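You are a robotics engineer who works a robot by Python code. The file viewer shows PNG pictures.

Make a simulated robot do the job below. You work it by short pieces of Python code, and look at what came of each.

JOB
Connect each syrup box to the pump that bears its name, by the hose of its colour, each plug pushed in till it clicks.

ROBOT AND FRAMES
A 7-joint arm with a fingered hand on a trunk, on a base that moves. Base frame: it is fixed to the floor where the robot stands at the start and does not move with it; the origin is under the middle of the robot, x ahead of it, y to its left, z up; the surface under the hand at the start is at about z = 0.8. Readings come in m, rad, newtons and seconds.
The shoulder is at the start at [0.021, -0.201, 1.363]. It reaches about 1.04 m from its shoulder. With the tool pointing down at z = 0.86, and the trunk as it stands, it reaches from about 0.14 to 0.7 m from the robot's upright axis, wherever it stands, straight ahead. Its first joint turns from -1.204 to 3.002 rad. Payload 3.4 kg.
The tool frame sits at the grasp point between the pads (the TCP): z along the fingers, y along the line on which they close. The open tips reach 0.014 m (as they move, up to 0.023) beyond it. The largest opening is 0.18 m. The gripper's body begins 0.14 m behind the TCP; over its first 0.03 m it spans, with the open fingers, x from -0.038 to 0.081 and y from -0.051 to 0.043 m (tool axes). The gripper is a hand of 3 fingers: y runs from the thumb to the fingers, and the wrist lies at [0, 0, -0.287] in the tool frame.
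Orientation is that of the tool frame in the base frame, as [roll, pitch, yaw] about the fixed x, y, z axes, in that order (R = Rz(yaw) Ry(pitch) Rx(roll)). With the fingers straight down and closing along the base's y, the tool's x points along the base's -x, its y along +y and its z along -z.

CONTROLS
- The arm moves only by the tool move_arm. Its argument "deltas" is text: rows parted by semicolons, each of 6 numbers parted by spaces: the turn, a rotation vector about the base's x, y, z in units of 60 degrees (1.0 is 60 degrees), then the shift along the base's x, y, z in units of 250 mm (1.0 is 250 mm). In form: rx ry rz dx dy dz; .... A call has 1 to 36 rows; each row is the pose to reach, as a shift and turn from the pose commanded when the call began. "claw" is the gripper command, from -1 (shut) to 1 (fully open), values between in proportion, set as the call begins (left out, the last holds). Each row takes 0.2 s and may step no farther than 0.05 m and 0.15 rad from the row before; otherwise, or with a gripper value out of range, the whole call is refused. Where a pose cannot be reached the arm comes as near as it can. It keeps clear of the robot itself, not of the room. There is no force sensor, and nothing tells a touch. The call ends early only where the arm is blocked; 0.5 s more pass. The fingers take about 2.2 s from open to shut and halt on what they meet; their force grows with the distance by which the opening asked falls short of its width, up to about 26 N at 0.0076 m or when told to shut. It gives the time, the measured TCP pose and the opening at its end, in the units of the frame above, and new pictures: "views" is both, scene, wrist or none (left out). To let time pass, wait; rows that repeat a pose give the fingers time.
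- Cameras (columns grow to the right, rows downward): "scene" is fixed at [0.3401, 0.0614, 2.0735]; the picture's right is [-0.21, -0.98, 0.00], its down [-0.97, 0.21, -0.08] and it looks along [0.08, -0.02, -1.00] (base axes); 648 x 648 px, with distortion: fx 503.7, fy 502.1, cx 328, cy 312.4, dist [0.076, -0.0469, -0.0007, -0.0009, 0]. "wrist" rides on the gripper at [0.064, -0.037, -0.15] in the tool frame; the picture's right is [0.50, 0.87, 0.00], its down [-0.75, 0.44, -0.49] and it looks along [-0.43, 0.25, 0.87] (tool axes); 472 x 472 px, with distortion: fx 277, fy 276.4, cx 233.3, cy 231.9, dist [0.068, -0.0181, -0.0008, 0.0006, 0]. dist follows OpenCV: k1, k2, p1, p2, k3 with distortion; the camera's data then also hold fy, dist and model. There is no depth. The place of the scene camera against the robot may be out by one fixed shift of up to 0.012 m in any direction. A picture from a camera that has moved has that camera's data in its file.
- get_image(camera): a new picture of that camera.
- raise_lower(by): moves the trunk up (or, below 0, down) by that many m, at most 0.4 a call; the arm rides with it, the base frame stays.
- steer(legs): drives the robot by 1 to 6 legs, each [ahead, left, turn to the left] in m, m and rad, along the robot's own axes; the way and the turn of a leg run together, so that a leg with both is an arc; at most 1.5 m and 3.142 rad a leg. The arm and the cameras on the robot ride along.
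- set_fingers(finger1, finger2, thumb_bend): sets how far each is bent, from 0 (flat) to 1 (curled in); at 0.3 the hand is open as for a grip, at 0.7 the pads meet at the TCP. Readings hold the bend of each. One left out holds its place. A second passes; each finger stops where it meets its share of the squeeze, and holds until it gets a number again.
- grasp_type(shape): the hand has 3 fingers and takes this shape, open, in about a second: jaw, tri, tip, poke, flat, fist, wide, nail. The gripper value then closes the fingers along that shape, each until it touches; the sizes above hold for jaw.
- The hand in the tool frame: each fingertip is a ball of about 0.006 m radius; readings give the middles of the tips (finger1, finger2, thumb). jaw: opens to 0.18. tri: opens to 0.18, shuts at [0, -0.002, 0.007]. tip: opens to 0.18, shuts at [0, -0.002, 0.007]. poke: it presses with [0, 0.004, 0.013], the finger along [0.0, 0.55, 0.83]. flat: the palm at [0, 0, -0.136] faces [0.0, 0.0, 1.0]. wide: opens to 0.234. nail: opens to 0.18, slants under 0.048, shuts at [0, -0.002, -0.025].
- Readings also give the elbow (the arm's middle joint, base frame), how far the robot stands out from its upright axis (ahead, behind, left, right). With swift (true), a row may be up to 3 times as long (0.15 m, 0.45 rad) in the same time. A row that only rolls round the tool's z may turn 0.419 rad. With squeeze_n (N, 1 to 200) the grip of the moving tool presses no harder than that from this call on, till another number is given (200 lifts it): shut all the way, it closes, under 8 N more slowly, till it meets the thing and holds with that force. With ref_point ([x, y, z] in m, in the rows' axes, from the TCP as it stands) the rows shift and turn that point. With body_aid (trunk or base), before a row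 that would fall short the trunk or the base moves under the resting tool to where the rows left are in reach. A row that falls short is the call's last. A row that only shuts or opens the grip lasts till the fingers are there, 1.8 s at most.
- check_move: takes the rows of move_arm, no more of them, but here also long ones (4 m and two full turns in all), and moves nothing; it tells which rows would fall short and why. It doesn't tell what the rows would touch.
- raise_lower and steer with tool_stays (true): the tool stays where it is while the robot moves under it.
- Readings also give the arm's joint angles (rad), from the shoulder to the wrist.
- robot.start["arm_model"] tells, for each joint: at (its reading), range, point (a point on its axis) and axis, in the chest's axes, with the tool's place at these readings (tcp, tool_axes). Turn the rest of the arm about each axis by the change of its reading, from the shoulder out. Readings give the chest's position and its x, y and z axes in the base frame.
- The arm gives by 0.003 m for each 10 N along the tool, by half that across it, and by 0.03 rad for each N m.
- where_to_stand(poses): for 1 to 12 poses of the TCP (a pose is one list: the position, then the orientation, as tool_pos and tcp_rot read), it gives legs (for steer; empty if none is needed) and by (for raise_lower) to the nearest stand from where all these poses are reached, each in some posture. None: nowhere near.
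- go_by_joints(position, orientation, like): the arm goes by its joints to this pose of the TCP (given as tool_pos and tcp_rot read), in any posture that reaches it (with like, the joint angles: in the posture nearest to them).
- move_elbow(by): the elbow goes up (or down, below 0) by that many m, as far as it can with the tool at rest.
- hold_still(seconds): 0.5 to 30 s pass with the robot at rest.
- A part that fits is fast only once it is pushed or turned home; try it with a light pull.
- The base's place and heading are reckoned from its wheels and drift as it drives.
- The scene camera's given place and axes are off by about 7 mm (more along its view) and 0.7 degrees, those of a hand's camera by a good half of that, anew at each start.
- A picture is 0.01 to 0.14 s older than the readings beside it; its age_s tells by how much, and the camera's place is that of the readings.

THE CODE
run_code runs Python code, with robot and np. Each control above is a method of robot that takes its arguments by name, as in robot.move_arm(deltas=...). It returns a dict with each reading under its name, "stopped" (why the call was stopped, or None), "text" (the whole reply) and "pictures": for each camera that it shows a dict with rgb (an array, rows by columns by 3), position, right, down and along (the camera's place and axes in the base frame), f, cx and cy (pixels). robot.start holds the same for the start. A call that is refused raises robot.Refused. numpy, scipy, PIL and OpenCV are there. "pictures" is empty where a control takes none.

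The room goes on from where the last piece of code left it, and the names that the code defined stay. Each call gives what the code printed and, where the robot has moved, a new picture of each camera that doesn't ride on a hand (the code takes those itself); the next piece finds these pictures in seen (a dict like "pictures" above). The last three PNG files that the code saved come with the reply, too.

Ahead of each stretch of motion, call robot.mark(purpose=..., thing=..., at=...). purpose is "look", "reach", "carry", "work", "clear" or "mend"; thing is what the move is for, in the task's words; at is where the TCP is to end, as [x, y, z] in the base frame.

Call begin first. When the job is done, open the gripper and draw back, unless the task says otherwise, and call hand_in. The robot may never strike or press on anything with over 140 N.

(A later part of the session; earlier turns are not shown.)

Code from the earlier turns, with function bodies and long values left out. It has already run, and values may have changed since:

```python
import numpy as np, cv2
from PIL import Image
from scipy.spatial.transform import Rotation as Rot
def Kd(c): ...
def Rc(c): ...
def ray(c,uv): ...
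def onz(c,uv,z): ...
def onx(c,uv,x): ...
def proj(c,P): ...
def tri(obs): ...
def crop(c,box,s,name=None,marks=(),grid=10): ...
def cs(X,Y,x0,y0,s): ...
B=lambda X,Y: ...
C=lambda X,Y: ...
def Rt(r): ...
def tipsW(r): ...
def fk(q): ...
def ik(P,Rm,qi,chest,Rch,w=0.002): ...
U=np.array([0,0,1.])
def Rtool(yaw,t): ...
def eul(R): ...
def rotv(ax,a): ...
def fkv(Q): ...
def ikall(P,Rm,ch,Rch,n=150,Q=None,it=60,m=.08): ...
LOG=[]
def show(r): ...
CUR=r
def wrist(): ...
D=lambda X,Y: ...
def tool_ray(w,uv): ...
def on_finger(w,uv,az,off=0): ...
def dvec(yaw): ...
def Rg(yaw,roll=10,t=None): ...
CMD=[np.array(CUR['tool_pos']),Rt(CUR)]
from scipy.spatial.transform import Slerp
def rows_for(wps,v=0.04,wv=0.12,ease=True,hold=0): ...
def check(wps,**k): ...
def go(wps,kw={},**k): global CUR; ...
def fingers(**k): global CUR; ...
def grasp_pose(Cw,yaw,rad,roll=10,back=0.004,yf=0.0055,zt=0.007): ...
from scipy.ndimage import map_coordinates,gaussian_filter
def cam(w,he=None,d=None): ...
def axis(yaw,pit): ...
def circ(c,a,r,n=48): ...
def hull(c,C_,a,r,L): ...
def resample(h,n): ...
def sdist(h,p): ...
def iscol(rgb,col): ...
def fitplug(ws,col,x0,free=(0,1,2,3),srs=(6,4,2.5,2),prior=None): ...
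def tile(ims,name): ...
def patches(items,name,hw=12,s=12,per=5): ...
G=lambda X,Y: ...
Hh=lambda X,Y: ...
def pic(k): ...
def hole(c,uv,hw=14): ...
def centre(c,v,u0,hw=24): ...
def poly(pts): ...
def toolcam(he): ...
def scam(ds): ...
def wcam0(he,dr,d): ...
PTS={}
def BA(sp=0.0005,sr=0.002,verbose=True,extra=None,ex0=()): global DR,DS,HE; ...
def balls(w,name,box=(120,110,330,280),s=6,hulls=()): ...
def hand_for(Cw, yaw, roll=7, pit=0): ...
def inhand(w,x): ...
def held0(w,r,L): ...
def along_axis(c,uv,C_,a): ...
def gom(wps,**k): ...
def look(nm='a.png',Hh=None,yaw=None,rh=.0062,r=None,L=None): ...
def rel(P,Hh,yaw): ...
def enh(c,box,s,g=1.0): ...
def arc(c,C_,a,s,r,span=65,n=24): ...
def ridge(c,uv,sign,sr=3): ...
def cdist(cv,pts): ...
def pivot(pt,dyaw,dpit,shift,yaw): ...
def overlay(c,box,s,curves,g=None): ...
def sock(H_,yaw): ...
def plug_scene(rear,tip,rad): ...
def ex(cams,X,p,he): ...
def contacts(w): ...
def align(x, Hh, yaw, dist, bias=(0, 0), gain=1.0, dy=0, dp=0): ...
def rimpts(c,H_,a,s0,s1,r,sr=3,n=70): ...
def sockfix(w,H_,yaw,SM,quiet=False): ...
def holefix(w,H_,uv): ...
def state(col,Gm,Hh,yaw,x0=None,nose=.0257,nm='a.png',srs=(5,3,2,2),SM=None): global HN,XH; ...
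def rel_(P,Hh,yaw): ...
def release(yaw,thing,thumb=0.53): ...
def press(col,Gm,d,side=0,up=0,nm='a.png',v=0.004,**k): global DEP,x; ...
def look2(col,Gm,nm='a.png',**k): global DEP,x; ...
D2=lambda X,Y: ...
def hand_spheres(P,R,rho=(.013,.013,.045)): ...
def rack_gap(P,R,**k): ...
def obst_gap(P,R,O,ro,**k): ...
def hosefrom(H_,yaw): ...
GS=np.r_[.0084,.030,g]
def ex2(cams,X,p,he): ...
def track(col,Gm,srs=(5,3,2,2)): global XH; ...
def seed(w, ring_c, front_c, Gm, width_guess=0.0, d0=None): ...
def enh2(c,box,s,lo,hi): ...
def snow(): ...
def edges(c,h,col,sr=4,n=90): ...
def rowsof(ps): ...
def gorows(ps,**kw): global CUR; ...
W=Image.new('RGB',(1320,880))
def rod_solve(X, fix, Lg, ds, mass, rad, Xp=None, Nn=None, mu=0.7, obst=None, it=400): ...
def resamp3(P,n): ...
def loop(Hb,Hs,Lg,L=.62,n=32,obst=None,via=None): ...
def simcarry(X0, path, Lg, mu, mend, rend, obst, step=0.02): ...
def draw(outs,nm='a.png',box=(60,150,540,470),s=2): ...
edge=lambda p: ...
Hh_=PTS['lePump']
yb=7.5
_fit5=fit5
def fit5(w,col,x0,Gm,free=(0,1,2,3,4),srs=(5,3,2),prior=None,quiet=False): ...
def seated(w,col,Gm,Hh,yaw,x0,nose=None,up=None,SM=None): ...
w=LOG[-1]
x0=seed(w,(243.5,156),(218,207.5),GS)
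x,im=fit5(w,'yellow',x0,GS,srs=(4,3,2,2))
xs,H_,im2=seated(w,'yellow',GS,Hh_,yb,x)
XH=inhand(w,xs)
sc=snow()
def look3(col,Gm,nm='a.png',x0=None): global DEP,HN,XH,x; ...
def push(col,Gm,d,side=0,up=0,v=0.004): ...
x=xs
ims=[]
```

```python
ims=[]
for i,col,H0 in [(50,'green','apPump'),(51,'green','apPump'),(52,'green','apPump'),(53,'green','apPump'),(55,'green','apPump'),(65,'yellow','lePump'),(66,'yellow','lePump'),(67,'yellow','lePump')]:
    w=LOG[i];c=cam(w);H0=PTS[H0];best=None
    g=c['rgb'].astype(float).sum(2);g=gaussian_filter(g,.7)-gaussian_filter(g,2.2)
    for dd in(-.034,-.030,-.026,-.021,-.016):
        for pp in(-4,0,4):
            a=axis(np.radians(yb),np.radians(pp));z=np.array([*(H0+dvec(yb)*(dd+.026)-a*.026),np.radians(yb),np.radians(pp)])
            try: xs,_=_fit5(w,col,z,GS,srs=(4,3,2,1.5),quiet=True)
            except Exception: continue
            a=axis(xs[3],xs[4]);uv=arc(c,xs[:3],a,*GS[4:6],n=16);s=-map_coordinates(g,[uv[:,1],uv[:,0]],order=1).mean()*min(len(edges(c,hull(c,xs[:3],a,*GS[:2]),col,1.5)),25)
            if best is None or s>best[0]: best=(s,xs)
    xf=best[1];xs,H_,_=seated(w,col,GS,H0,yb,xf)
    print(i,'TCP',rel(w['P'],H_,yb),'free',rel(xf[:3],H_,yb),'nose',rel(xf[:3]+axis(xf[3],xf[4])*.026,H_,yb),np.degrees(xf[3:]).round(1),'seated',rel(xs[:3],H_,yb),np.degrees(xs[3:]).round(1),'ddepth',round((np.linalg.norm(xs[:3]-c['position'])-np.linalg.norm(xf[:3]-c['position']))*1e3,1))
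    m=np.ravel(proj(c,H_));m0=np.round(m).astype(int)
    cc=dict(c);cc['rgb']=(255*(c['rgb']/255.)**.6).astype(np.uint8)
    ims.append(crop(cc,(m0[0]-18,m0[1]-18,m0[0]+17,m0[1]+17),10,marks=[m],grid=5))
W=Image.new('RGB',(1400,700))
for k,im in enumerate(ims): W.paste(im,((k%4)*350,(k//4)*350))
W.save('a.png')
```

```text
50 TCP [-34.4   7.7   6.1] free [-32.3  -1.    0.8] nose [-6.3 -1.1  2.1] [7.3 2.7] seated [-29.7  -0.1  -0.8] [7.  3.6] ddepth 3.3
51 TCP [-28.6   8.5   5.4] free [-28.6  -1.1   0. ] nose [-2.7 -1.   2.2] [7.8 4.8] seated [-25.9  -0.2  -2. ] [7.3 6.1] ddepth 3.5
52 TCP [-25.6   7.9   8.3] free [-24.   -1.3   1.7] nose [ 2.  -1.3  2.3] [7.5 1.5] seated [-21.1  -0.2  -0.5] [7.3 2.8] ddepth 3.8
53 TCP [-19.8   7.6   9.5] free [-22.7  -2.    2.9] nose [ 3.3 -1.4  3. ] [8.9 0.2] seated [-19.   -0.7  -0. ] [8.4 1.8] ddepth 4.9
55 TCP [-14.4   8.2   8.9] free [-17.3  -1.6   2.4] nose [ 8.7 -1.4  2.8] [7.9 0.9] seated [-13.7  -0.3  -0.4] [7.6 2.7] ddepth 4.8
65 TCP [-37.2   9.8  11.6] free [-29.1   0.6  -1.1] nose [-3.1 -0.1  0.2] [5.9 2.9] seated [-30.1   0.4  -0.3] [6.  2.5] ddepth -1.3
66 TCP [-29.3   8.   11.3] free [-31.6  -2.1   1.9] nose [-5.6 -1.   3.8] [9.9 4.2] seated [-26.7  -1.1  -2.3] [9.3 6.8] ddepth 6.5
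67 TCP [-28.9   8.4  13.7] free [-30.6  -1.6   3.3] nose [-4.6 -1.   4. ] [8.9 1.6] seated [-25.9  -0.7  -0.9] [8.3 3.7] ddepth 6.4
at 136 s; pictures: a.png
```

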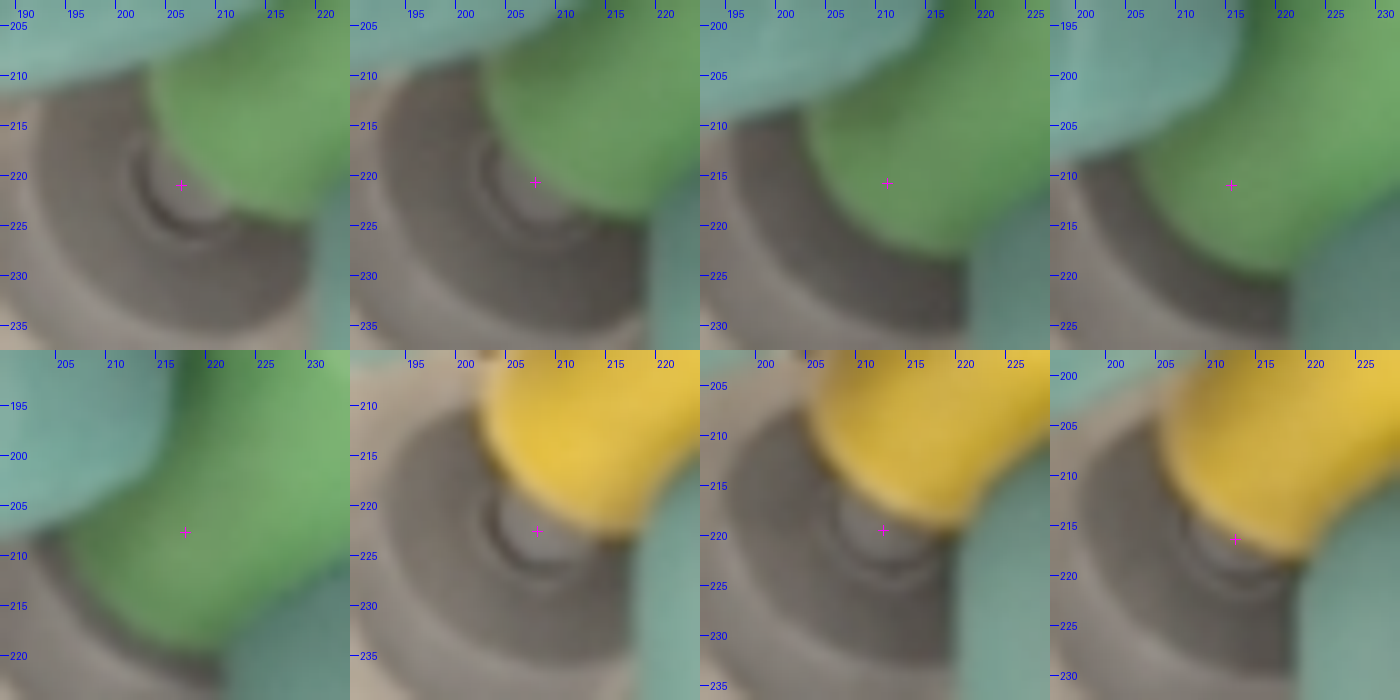

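```python
ns=x[:3]+axis(x[3],x[4])*.026
go([pivot(ns,-1.0,-2.5,[1.0,0,0.2],yb)],v=0.002,wv=0.025,ease=False,hold=1)
look3('yellow',GS)
```

```text
t 136.4 stopped None pos [0.6751, -0.0612, 1.0644] err mm [-1.  -1.  -1.9] rot err [0.    0.003 0.   ] q [1.477, 1.222, -1.531, 1.415, 1.517, -1.087, -1.272] tips [[0.012, 0.0019, 0.0078], [-0.0061, 0.0038, 0.0068], [0.0004, -0.0231, 0.0133]]
wrist pic 68
SEATED [-22.1   0.1   0.1] dyaw,pit -0.8 1.4 | free [-26.1  -0.7   3.9] -0.3 -0.5 | lag [1.1 0.9 1.9] bend [0.67, 0.7, 0.68]
axial -9.8 radial 13.2 [ 0.4 13.1 -1.5]
axial 6.6 radial 16.6 [-2.7 13.8 -8.8]
axial 1.2 radial 12.7 [ -1.1 -12.7  -0.2]
at 136 s; pictures: scene, a.png
```

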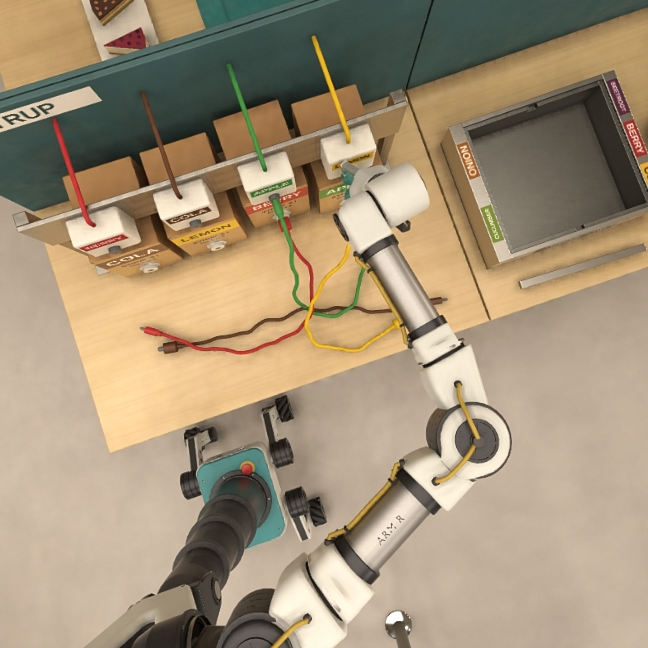

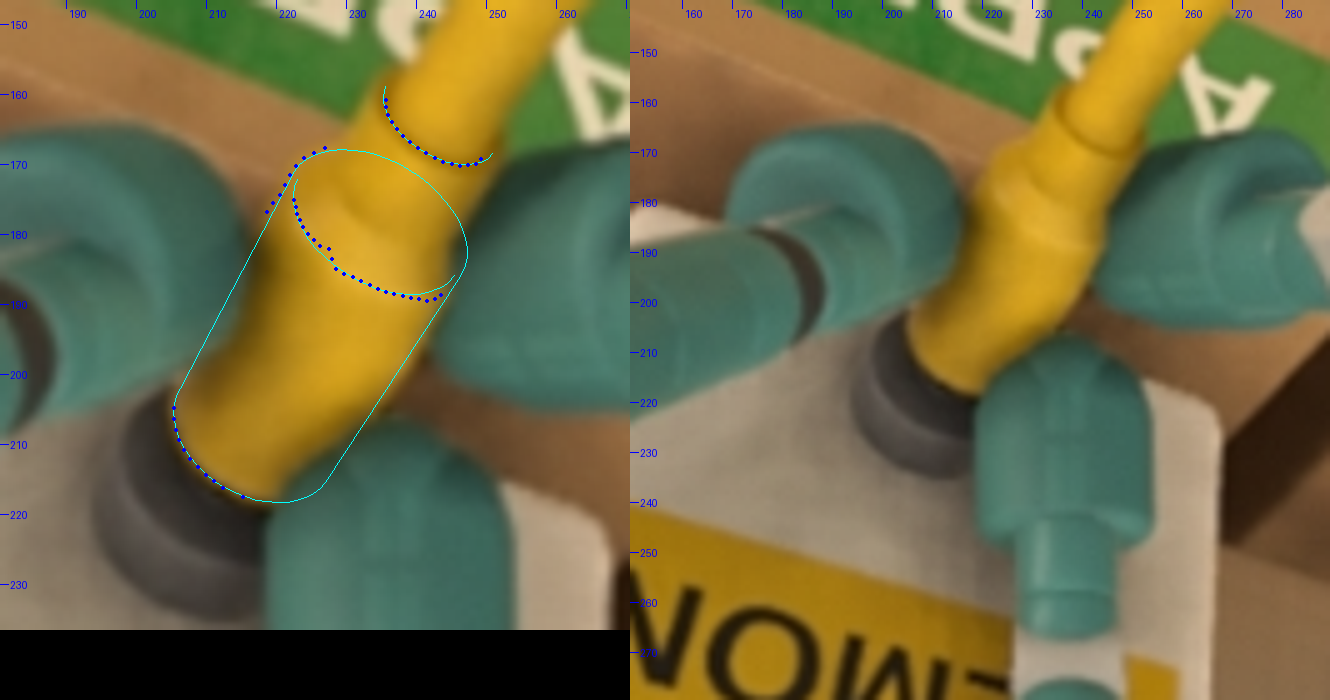

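```python
def facegap(P,R,H_):
    T=np.array(CUR['fingertips']);S,r=hand_spheres(P,R,rho=tuple(np.linalg.norm(T[:,:2],axis=1)));q=np.array([rel_(s_,H_,yb) for s_ in S]);m=(abs(q[:,1])<.06)&(q[:,2]<.075)
    return round((.0104-q[m,0]-r[m]).min()*1e3,1)
print('tilt',np.degrees(np.arccos(-Rt(CUR)[2,2])),'gap now',facegap(np.array(CUR['tool_pos']),Rt(CUR),Hh_),'green home',facegap(LOG[55]['P'],LOG[55]['R'],PTS['apPump']))
push('yellow',GS,0.009,side=0.0,up=-0.0005)
```

```text
tilt 24.670599913545704 gap now 5.9 green home 1.5
t 137.4 stopped None pos [0.6824, -0.0607, 1.0678] err mm [-2.6 -1.7  2. ] rot err [-0.003  0.009 -0.004] q [1.518, 1.194, -1.58, 1.377, 1.538, -1.082, -1.283] tips [[0.0123, 0.0024, 0.0076], [-0.004, 0.002, 0.0068], [0.0004, -0.0231, 0.0133]]
wrist pic 69
SEATED [-20.5  -0.2   0.3] dyaw,pit -0.2 1.2 | free [-24.1  -1.1   3.8] -0.1 -0.8 | lag [ 2.8  1.3 -2. ] bend [0.67, 0.7, 0.68]
axial -5.2 radial 14.3 [-0.2 13.9 -3.5]
axial 9.4 radial 16.1 [ -3.1  12.2 -10. ]
axial 5.7 radial 12.9 [ -2.1 -12.6  -2.1]
at 137 s; pictures: scene, a.png
```

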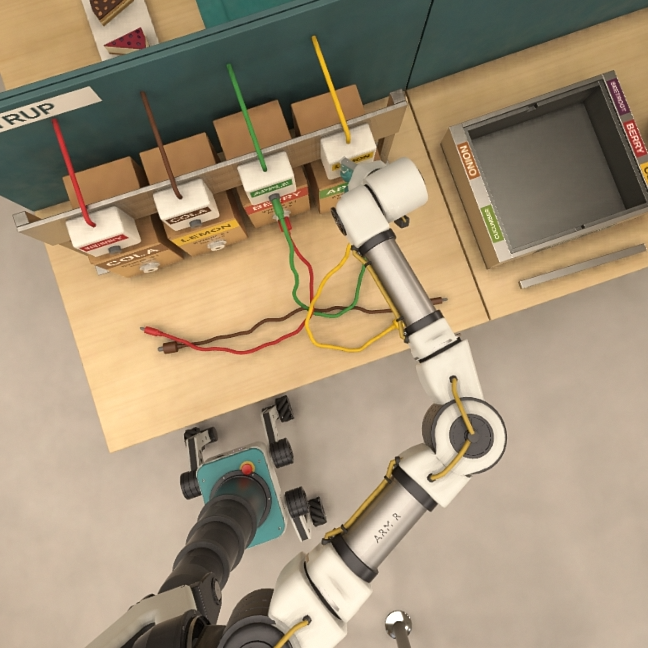

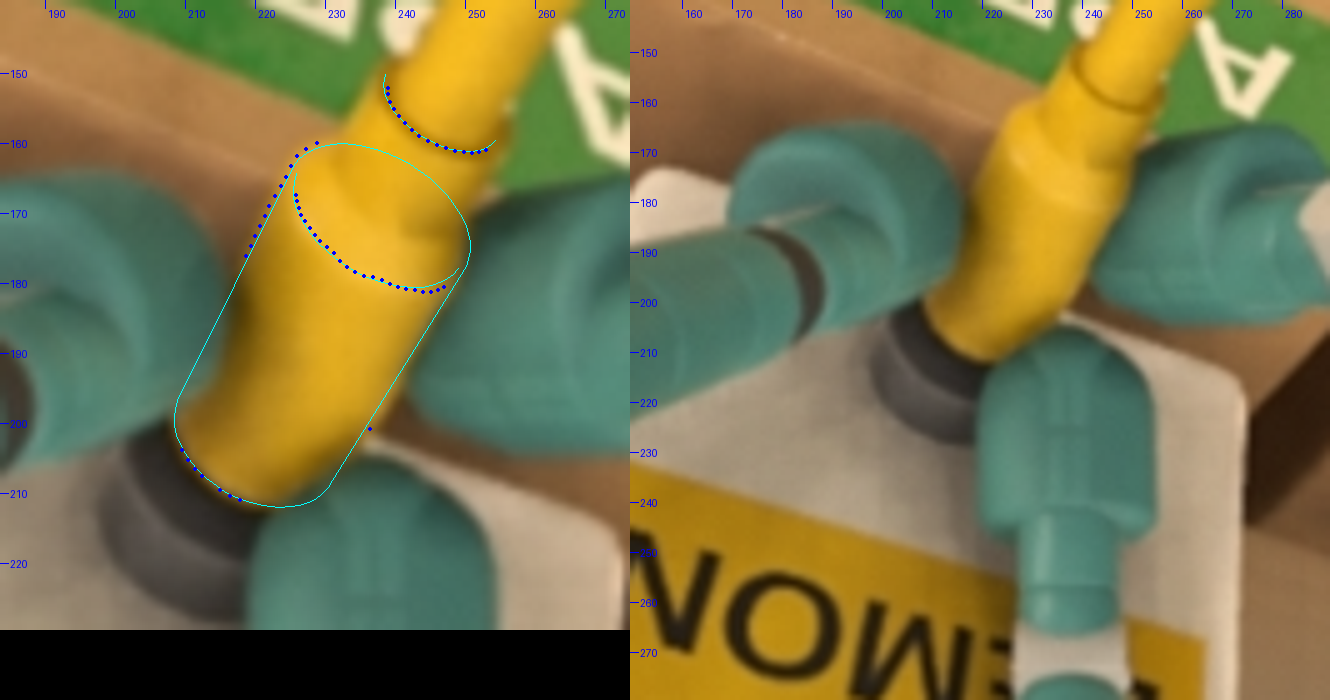

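```python
robot.mark(purpose='mend',thing='yellow hose plug in LEMON pump: firmer grip',at=[0.664,-0.065,1.055])
go([(CMD[0]-dvec(yb)*.004+U*.001-dvec(yb+90)*.001,CMD[1])],v=0.004)
fingers(finger1=0.67,finger2=0.675,thumb_bend=0.57)
Cp=HN+dvec(yb)*(-.0215)
Pg,Rgr=grasp_pose(Cp,yb,.0084,roll=6,back=0.007,zt=0.003)
print(rel(Pg,HN,yb),rel(np.array(CUR['tool_pos']),HN,yb))
for t in np.array(CUR['fingertips']): print('now',rel(np.array(CUR['tool_pos'])+Rt(CUR)@t,Cp,yb),'then',rel(Pg+Rgr@t,Cp,yb))
look3('yellow',GS)
```

```text
t 138.1 stopped None pos [0.6819, -0.0607, 1.068] err mm [ 0.7 -0.2  1.2] rot err [-0.001  0.004 -0.002] q [1.518, 1.203, -1.578, 1.388, 1.534, -1.079, -1.279] tips [[0.0123, 0.0024, 0.0076], [-0.0046, 0.0011, 0.0073], [0.0004, -0.0231, 0.0133]]
t 139.5 None pos [0.6803, -0.0582, 1.0678] bend [0.67, 0.68, 0.41] w 0.0431 tips [[0.0131, 0.007, 0.0072], [-0.0098, 0.0028, 0.0084], [0.0008, -0.0505, 0.0104]]
[-29.9   8.6   3.6] [-19.7  11.8  16.4]
now [-6.5 20.7  5.2] then [-16.8  16.8  -8. ]
now [14.4 14.  13.1] then [ 4.2 11.7  0.9]
now [  1.6 -37.6   1.5] then [ -4.4 -40.6 -11.3]
wrist pic 70
SEATED [-20.3   0.1   0.4] dyaw,pit -1.0 0.8 | free [-26.   -1.2   6. ] -0.0 -2.0 | lag [ 0.5 -2.4 -1. ] bend [0.67, 0.68, 0.41]
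axial -7.0 radial 21.2 [-0.4 20.8 -4.1]
axial 14.1 radial 19.5 [ -4.   15.3 -11.4]
axial 1.9 radial 37.8 [ -4.5 -37.2  -4.5]
at 140 s; pictures: scene, a.png
```

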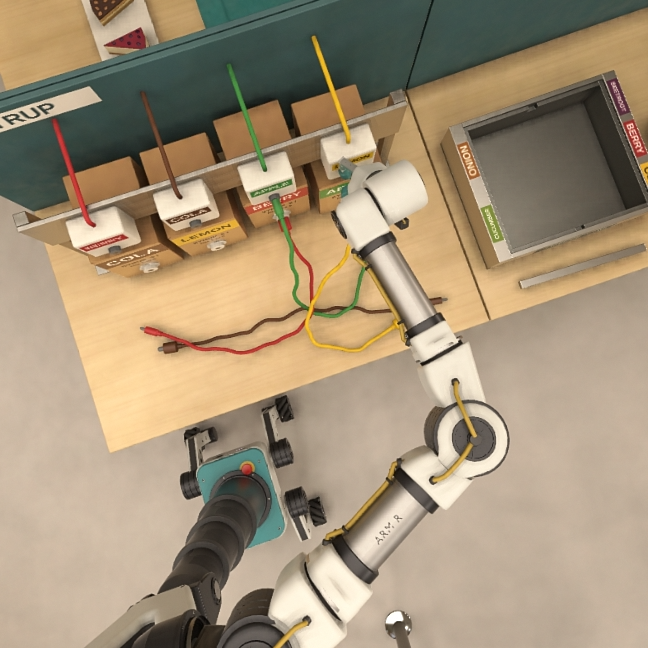

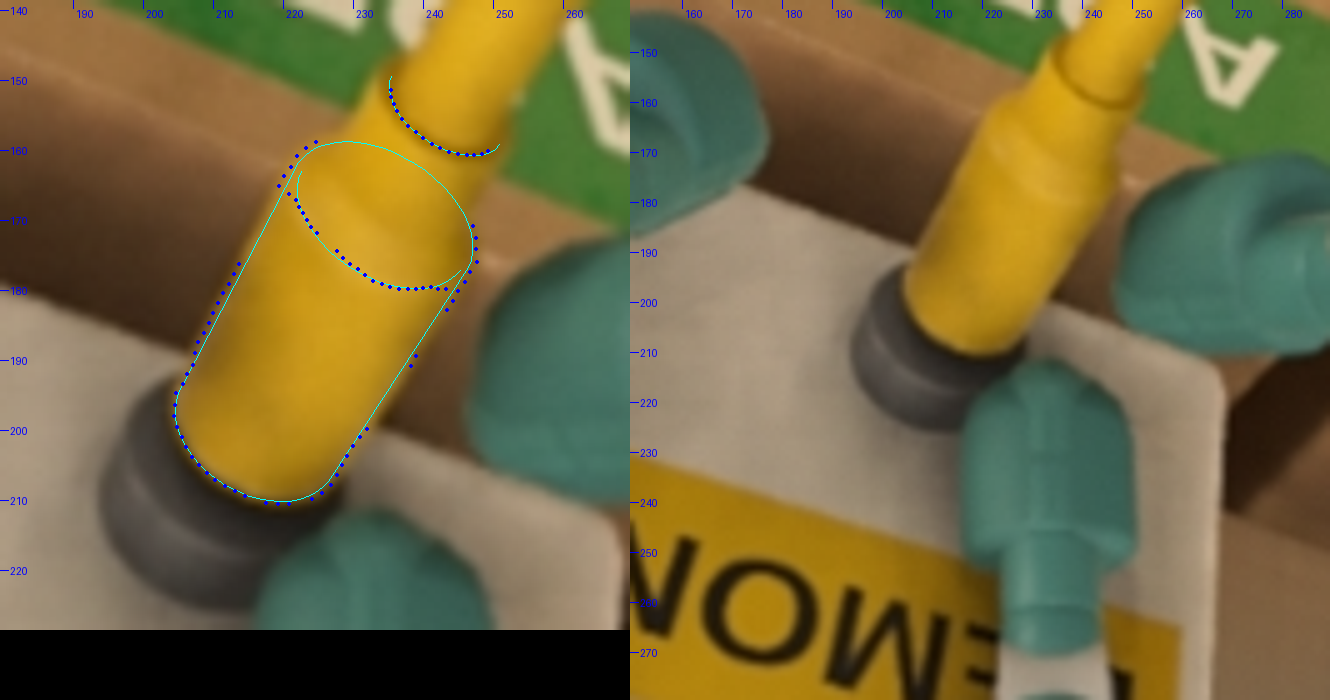

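```python
Cp=HN+dvec(yb)*(-.0225)+U*.001-dvec(yb+90)*.0004
Pg,Rgr=grasp_pose(Cp,yb,.0084,roll=6,back=0.007,zt=0.003)
Pg=Pg-dvec(yb)*.001-U*.0007+dvec(yb+90)*.001
go([(CMD[0]-dvec(yb)*.009-U*.002+dvec(yb+90)*.002,Slerp([0,1],Rot.from_matrix([CMD[1],Rgr]))(.6).as_matrix()),(Pg,Rgr)],v=0.007,wv=0.06)
look3('yellow',GS);print(XH)
```

```text
t 141.2 stopped None pos [0.6685, -0.0607, 1.0537] err mm [ 0.8  1.8 -0.5] rot err [ 0.001 -0.001 -0.002] q [1.473, 1.269, -1.566, 1.454, 1.56, -0.993, -1.374] tips [[0.0131, 0.007, 0.0072], [-0.0107, 0.0059, 0.0075], [0.0003, -0.0381, 0.0066]]
wrist pic 71
SEATED [-20.6  -0.1   0.3] dyaw,pit -0.5 1.1 | free [-24.8  -1.2   3.4] -0.2 -0.5 | lag [-1.1 -1.6  0.5] bend [0.67, 0.67, 0.56]
axial -18.5 radial 19.8 [ 4.2 17.1  8.9]
axial 3.0 radial 16.2 [-0.2 16.2 -0.2]
axial -7.0 radial 28.1 [  1.8 -27.9   3.3]
(array([-0.0078, -0.0103,  0.0064]), array([-0.8995, -0.006 ,  0.4369]))
at 141 s; pictures: scene, a.png
```

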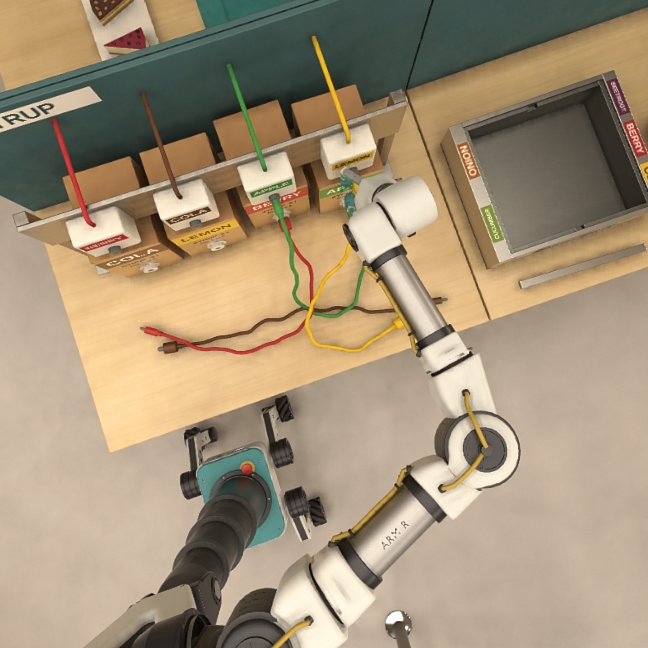

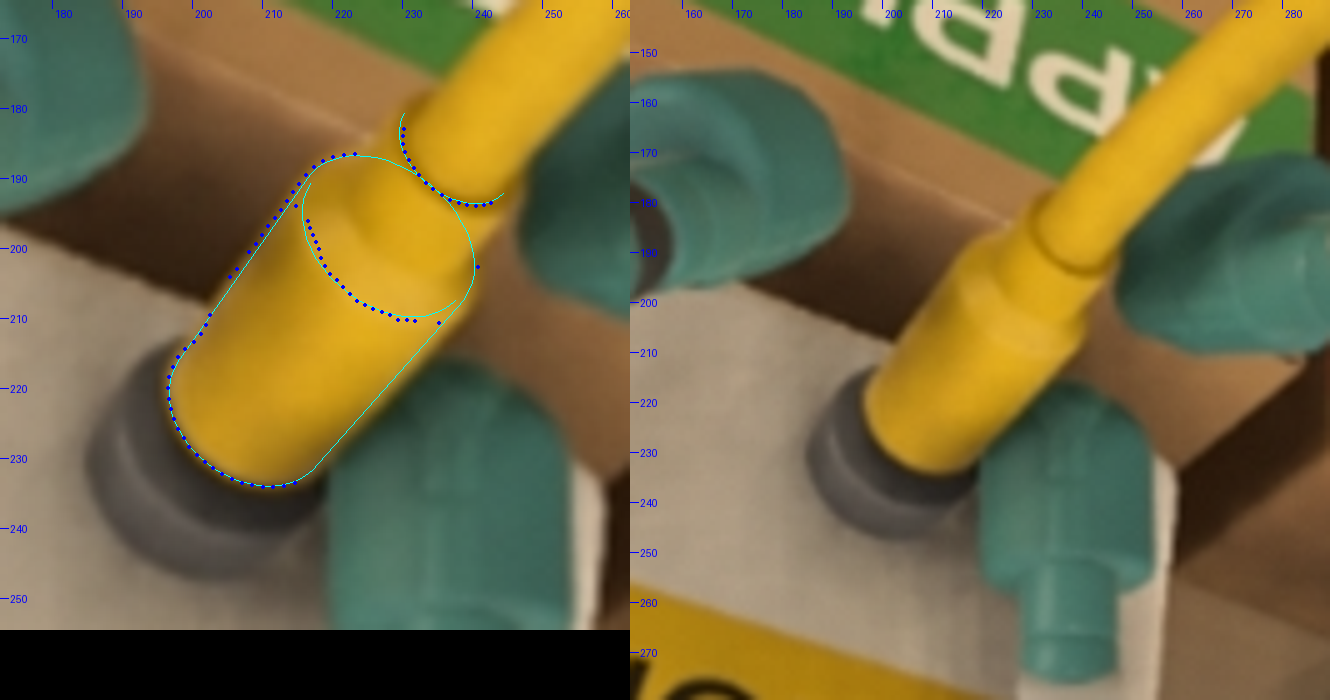

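```python
robot.mark(purpose='work',thing='yellow hose plug into LEMON pump',at=[float(v) for v in np.array(CUR['tool_pos'])+dvec(yb)*.011])
fingers(finger1=0.695,finger2=0.695,thumb_bend=0.8)
look3('yellow',GS)
```

```text
t 142.4 None pos [0.6691, -0.0646, 1.0524] bend [0.69, 0.68, 0.64] w 0.0055 tips [[0.0082, 0.0025, 0.0089], [-0.0078, 0.0071, 0.0077], [0.0, -0.0149, 0.0058]]
wrist pic 72
SEATED [-20.1   1.5   1.2] dyaw,pit -3.9 -0.9 | free [-24.1   0.2   4. ] -3.4 -2.4 | lag [-1.1  2.3  1.8] bend [0.69, 0.68, 0.64]
axial -14.5 radial 13.5 [ 5.   6.4 10.7]
axial -1.2 radial 12.5 [ 0.8 12.   3.4]
axial -7.4 radial 11.8 [  3.1 -10.5   4.4]
at 142 s; pictures: scene, a.png
```

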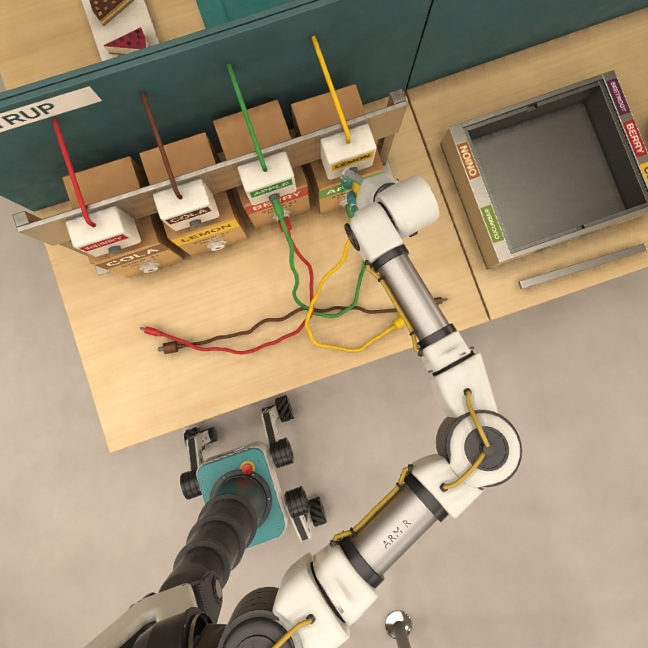

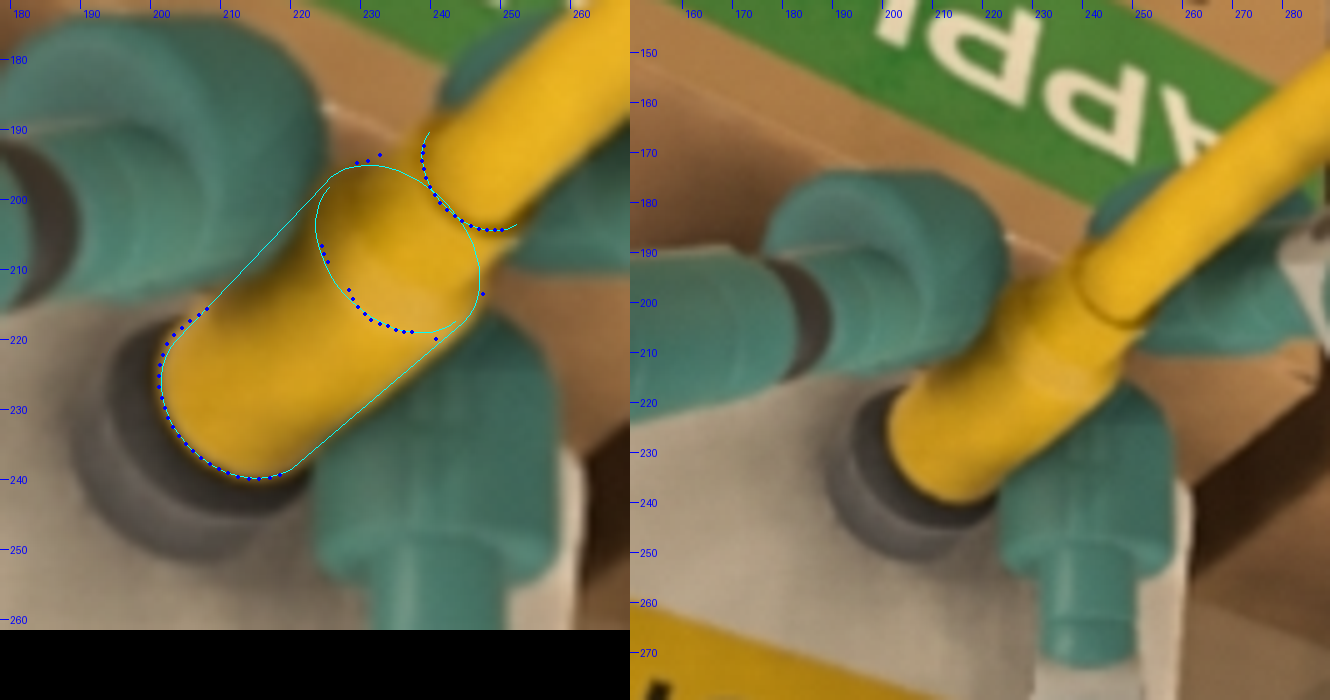

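```python
p1=CMD[0]+dvec(yb)*.002-dvec(yb+90)*.0045-U*.002
go([(p1,CMD[1]),(p1+dvec(yb)*.010,CMD[1])],v=0.004,ease=False,hold=1)
look3('yellow',GS)
```

```text
t 143.7 stopped None pos [0.6767, -0.0672, 1.0478] err mm [-3.5 -1.8 -4.4] rot err [-0.     0.007 -0.001] q [1.464, 1.237, -1.562, 1.395, 1.574, -0.997, -1.405] tips [[0.007, 0.0032, 0.0068], [-0.0036, 0.0078, 0.0078], [-0.0011, -0.0108, 0.0034]]
wrist pic 73
SEATED [-20.    1.1   1.3] dyaw,pit -3.2 -1.1 | free [-22.7   0.    3.2] -3.0 -2.3 | lag [3.7 1.4 4.4] bend [0.7, 0.7, 0.65]
axial -7.2 radial 14.5 [ 6.   4.8 12.2]
axial 2.4 radial 13.8 [4.  9.9 8.8]
axial -0.8 radial 11.3 [ 3.6 -8.9  5.9]
at 144 s; pictures: scene, a.png
```

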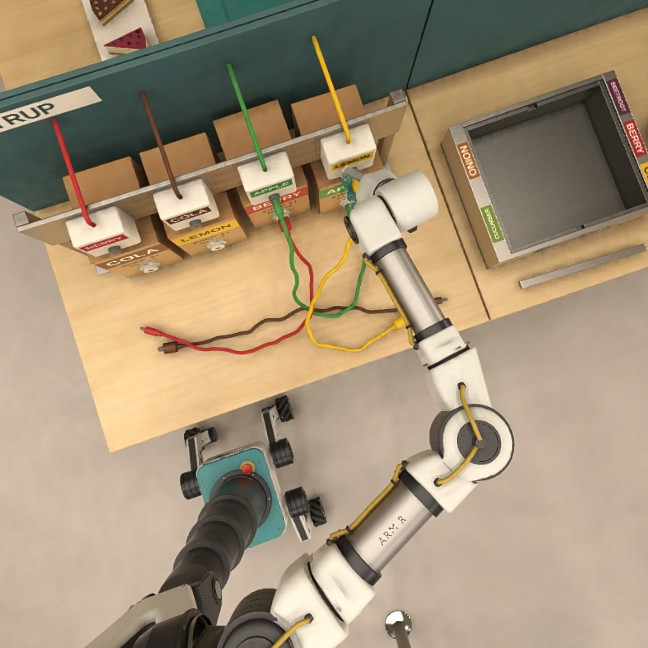

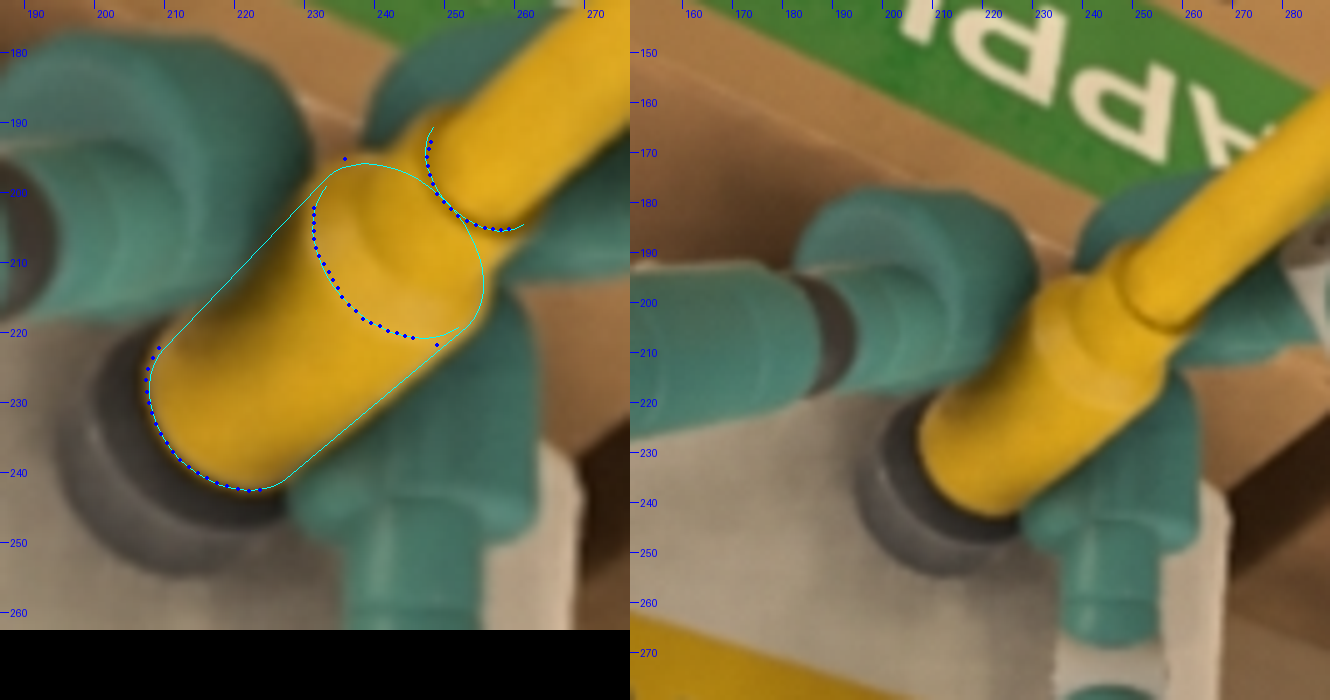

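```python
robot.mark(purpose='mend',thing='yellow hose plug in LEMON pump: firmer grip',at=[0.670,-0.064,1.058])
fingers(finger1=0.66,finger2=0.665,thumb_bend=0.57)
print(rel(np.array(CUR['tool_pos']),HN,yb),rel(CMD[0],HN,yb))
at=lambda f,l,u:HN+dvec(yb)*f*1e-3+dvec(yb+90)*l*1e-3+U*u*1e-3
go([(at(-26,8,3),Rgr),(at(-31.0,6.2,7.6),Rgr)],v=0.006,wv=0.06)
print(rel(np.array(CUR['tool_pos']),HN,yb))
look3('yellow',GS);print(XH)
```

```text
t 145.1 None pos [0.6796, -0.0639, 1.0527] bend [0.66, 0.66, 0.56] w 0.0304 tips [[0.0142, 0.0074, 0.0074], [-0.0118, 0.0066, 0.0065], [0.0007, -0.036, 0.0062]]
[-20.6   6.4   2.1] [-20.2   4.9   1.6]
t 146.9 stopped None pos [0.6702, -0.0646, 1.0582] err mm [ 0.9  0.9 -0. ] rot err [ 0.    -0.002 -0.001] q [1.47, 1.267, -1.553, 1.443, 1.564, -1.004, -1.382] tips [[0.0142, 0.0074, 0.0074], [-0.0131, 0.0084, 0.0084], [0.0002, -0.0385, 0.0067]]
[-30.    7.    7.6]
wrist pic 74
SEATED [-20.5  -0.2   0. ] dyaw,pit -0.3 1.8 | free [-27.1  -2.1   5.1] 0.7 -0.8 | lag [-1.  -0.8  0. ] bend [0.66, 0.66, 0.56]
axial -19.2 radial 16.5 [ 2.5 15.4  5.4]
axial 5.9 radial 17.1 [-2.1 16.4 -4.4]
axial -6.9 radial 30.5 [ -0.3 -30.5  -0.6]
(array([-0.0057, -0.008 ,  0.0102]), array([-0.9039, -0.0007,  0.4277]))
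at 147 s; pictures: scene, a.png
```

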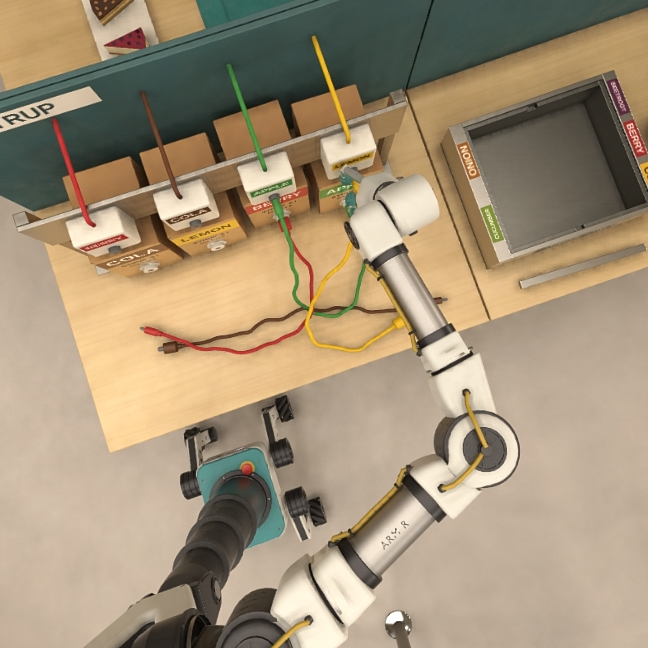

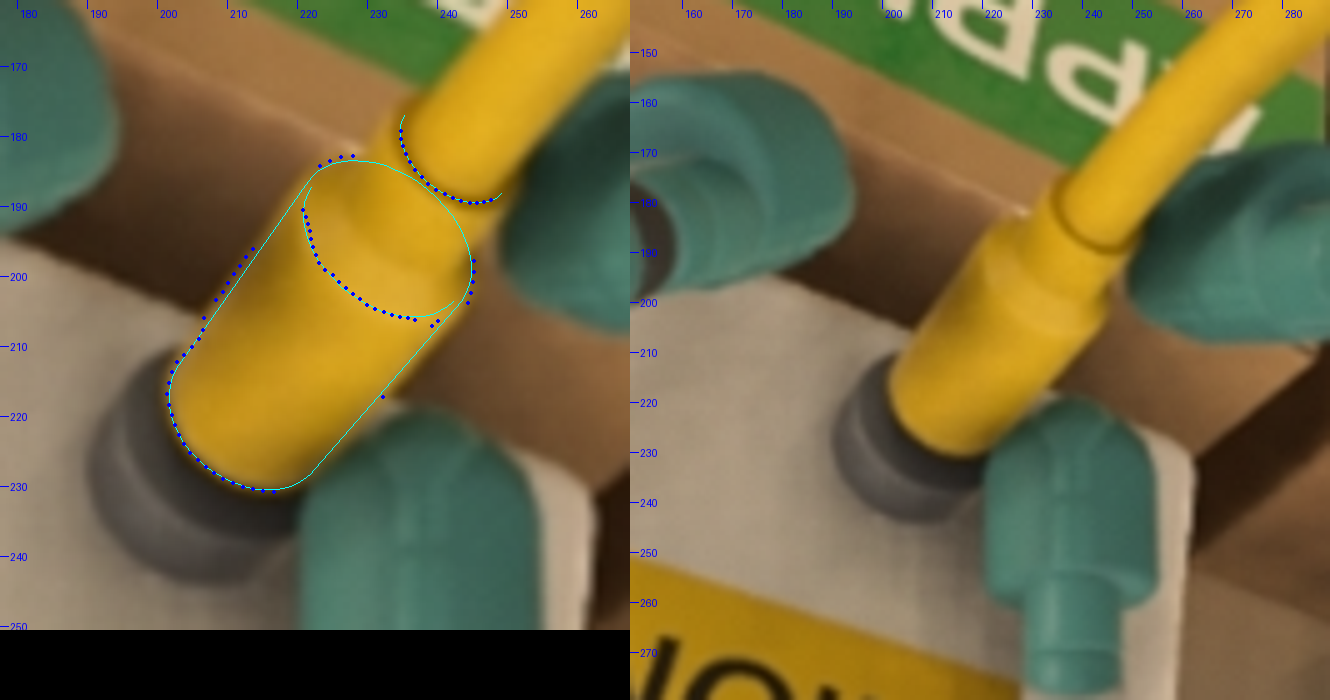

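```python
robot.mark(purpose='work',thing='yellow hose plug into LEMON pump',at=[float(v) for v in np.array(CUR['tool_pos'])+dvec(yb)*.011])
fingers(finger1=0.70,finger2=0.70,thumb_bend=0.8)
print(rel(np.array(CUR['tool_pos']),HN,yb))
look3('yellow',GS);print(XH)
```

```text
t 148.5 None pos [0.6704, -0.0643, 1.0579] bend [0.69, 0.69, 0.63] w 0.0101 tips [[0.0058, 0.0052, 0.0081], [-0.0062, 0.0049, 0.0073], [-0.0003, -0.0193, 0.0058]]
[-30.    7.4   7. ]
wrist pic 75
SEATED [-20.4   0.3   0.8] dyaw,pit -1.3 -0.1 | free [-22.4  -0.3   2.3] -1.0 -0.9 | lag [-1.3 -1.   0.3] bend [0.69, 0.69, 0.63]
axial -11.1 radial 13.3 [ 1.6 12.6  3.8]
axial -0.8 radial 12.7 [-1.2 12.5 -1.7]
axial -6.2 radial 11.8 [ -0.1 -11.8  -0.7]
(array([-0.0057, -0.0076,  0.0093]), array([-0.8918, -0.0224,  0.4519]))
at 149 s; pictures: scene, a.png
```

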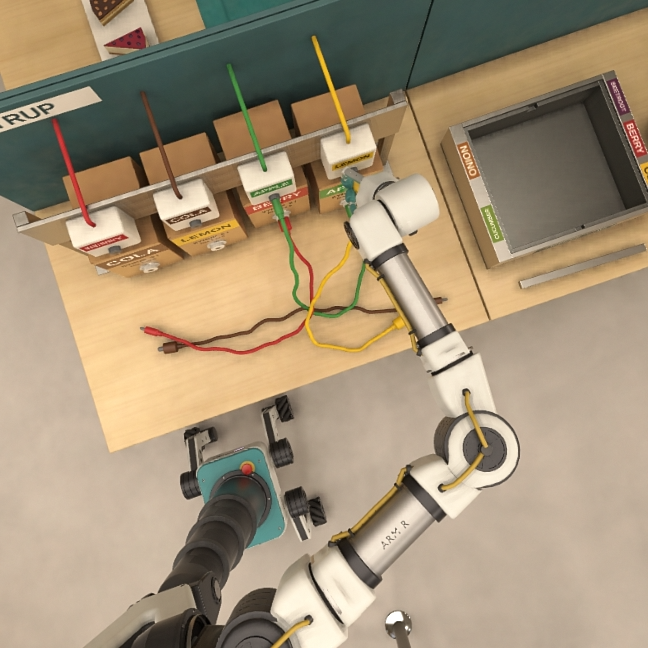

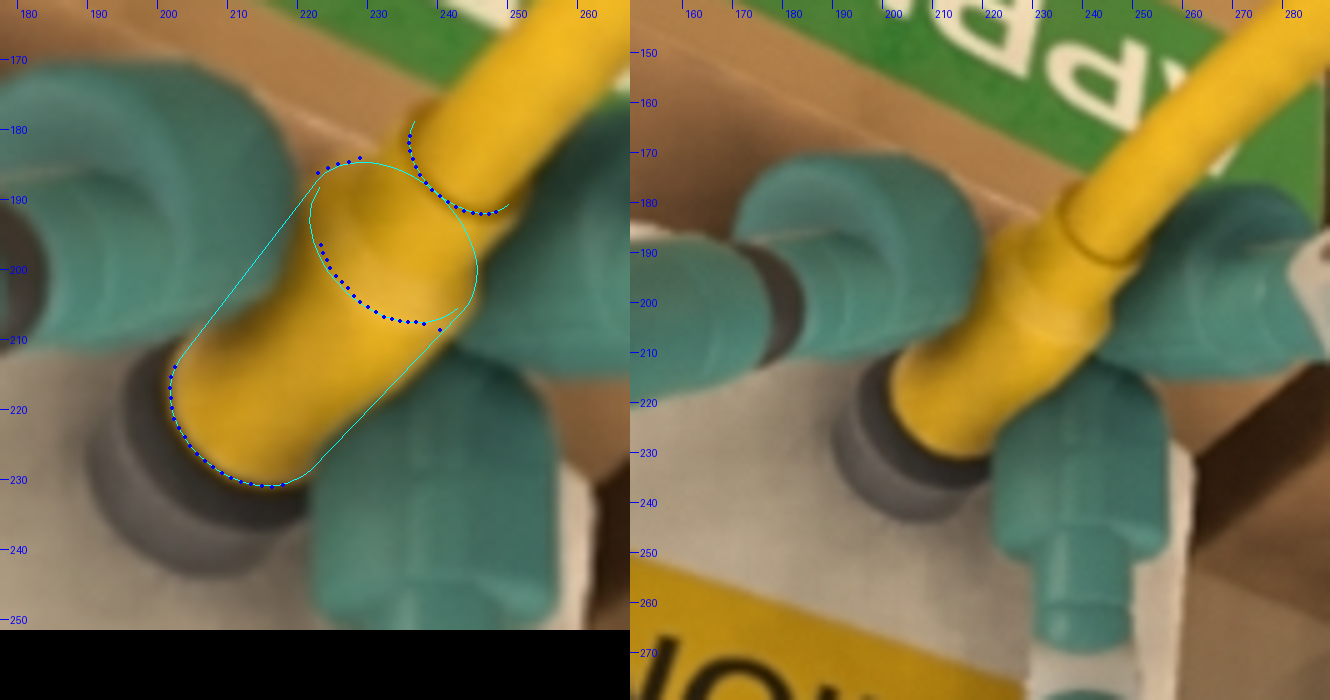

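```python
push('yellow',GS,0.015,side=0.0,up=0.0,v=0.005)
```

```text
t 150.6 stopped None pos [0.6798, -0.068, 1.0569] err mm [-4.4 -4.5 -1.3] rot err [-0.     0.008 -0.005] q [1.47, 1.227, -1.545, 1.379, 1.574, -1.019, -1.408] tips [[0.0045, 0.0064, 0.0071], [-0.0064, 0.0112, 0.0088], [0.0001, -0.0142, 0.0036]]
wrist pic 76
SEATED [-19.1   0.5   1.4] dyaw,pit -1.7 -1.4 | free [-21.7  -0.5   3.5] -1.5 -2.6 | lag [4.9 3.9 1.3] bend [0.69, 0.67, 0.63]
axial -2.9 radial 9.6 [1.6 8.7 3.6]
axial 7.4 radial 13.8 [-0.1 13.8  0.5]
axial -0.1 radial 11.9 [ -0.3 -11.8  -1.2]
at 151 s; pictures: scene, a.png
```

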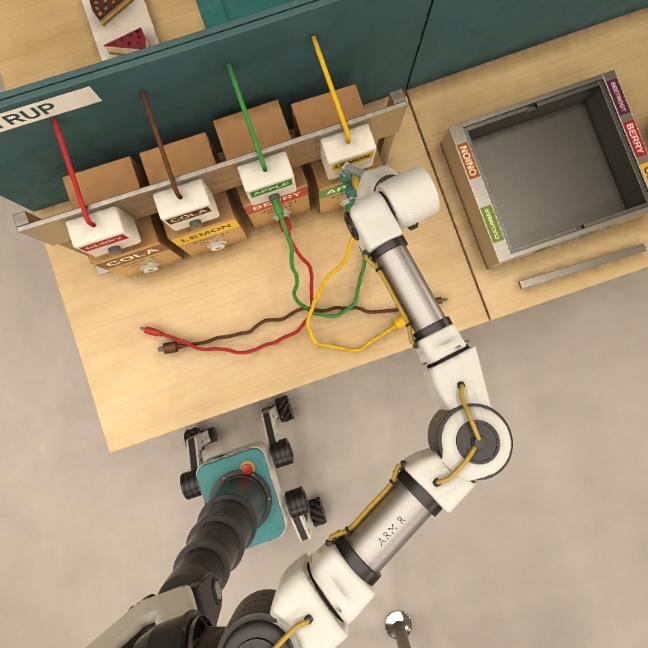

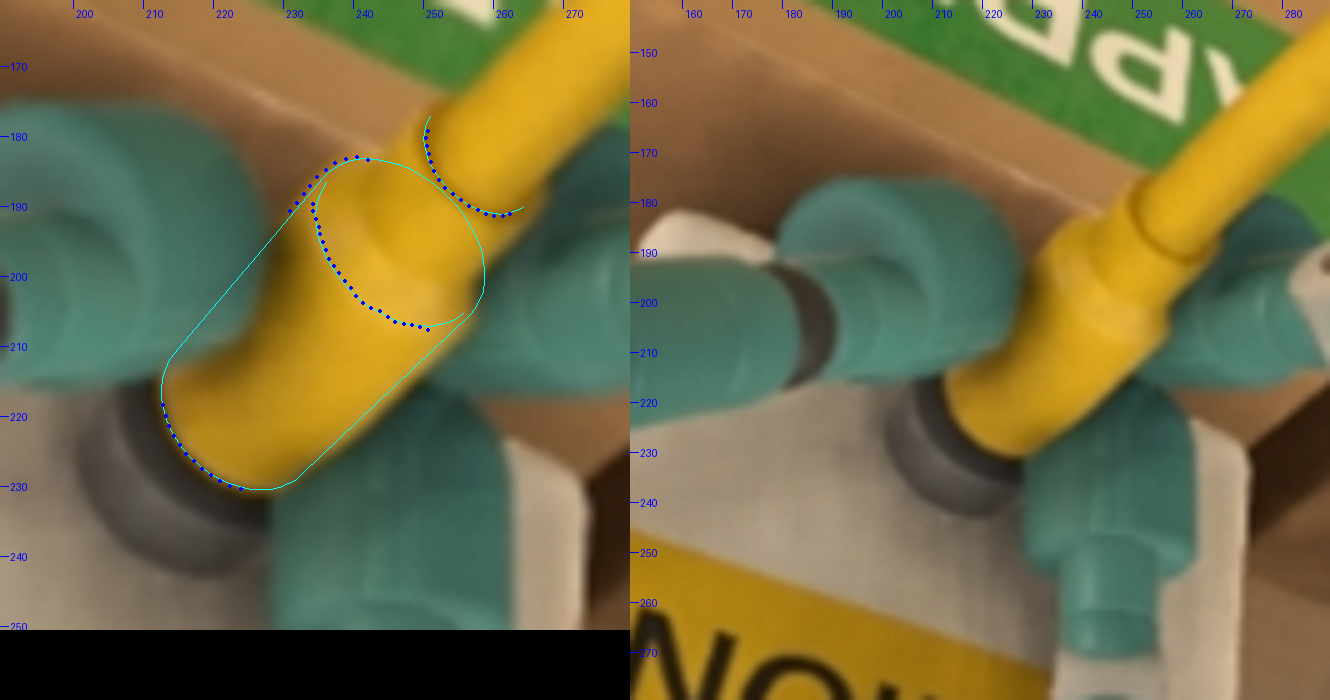

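```python
push('yellow',GS,0.001,side=-0.005,up=-0.0018,v=0.003)
print(rel(np.array(CUR['tool_pos']),HN,yb),facegap(np.array(CUR['tool_pos']),Rt(CUR),Hh_))
```

```text
t 151.4 stopped None pos [0.6797, -0.0685, 1.057] err mm [-6.1 -0.1  0.6] rot err [0.001 0.009 0.001] q [1.464, 1.223, -1.543, 1.365, 1.583, -1.019, -1.422] tips [[0.0057, 0.0051, 0.0082], [-0.0075, 0.0107, 0.0092], [0.0001, -0.0142, 0.0036]]
wrist pic 77
SEATED [-18.7  -0.4   0.8] dyaw,pit 0.3 -0.0 | free [-24.3  -2.4   5.3] 0.9 -2.6 | lag [ 6.1 -0.7 -0.6] bend [0.69, 0.68, 0.63]
axial -3.9 radial 9.1 [2.2 7.7 4.3]
axial 8.4 radial 13.2 [-0.  13.2 -0.2]
axial -1.0 radial 11.8 [ -0.8 -11.6  -1.5]
[-21.2   1.6   6.1] 2.7
at 151 s; pictures: scene, a.png
```

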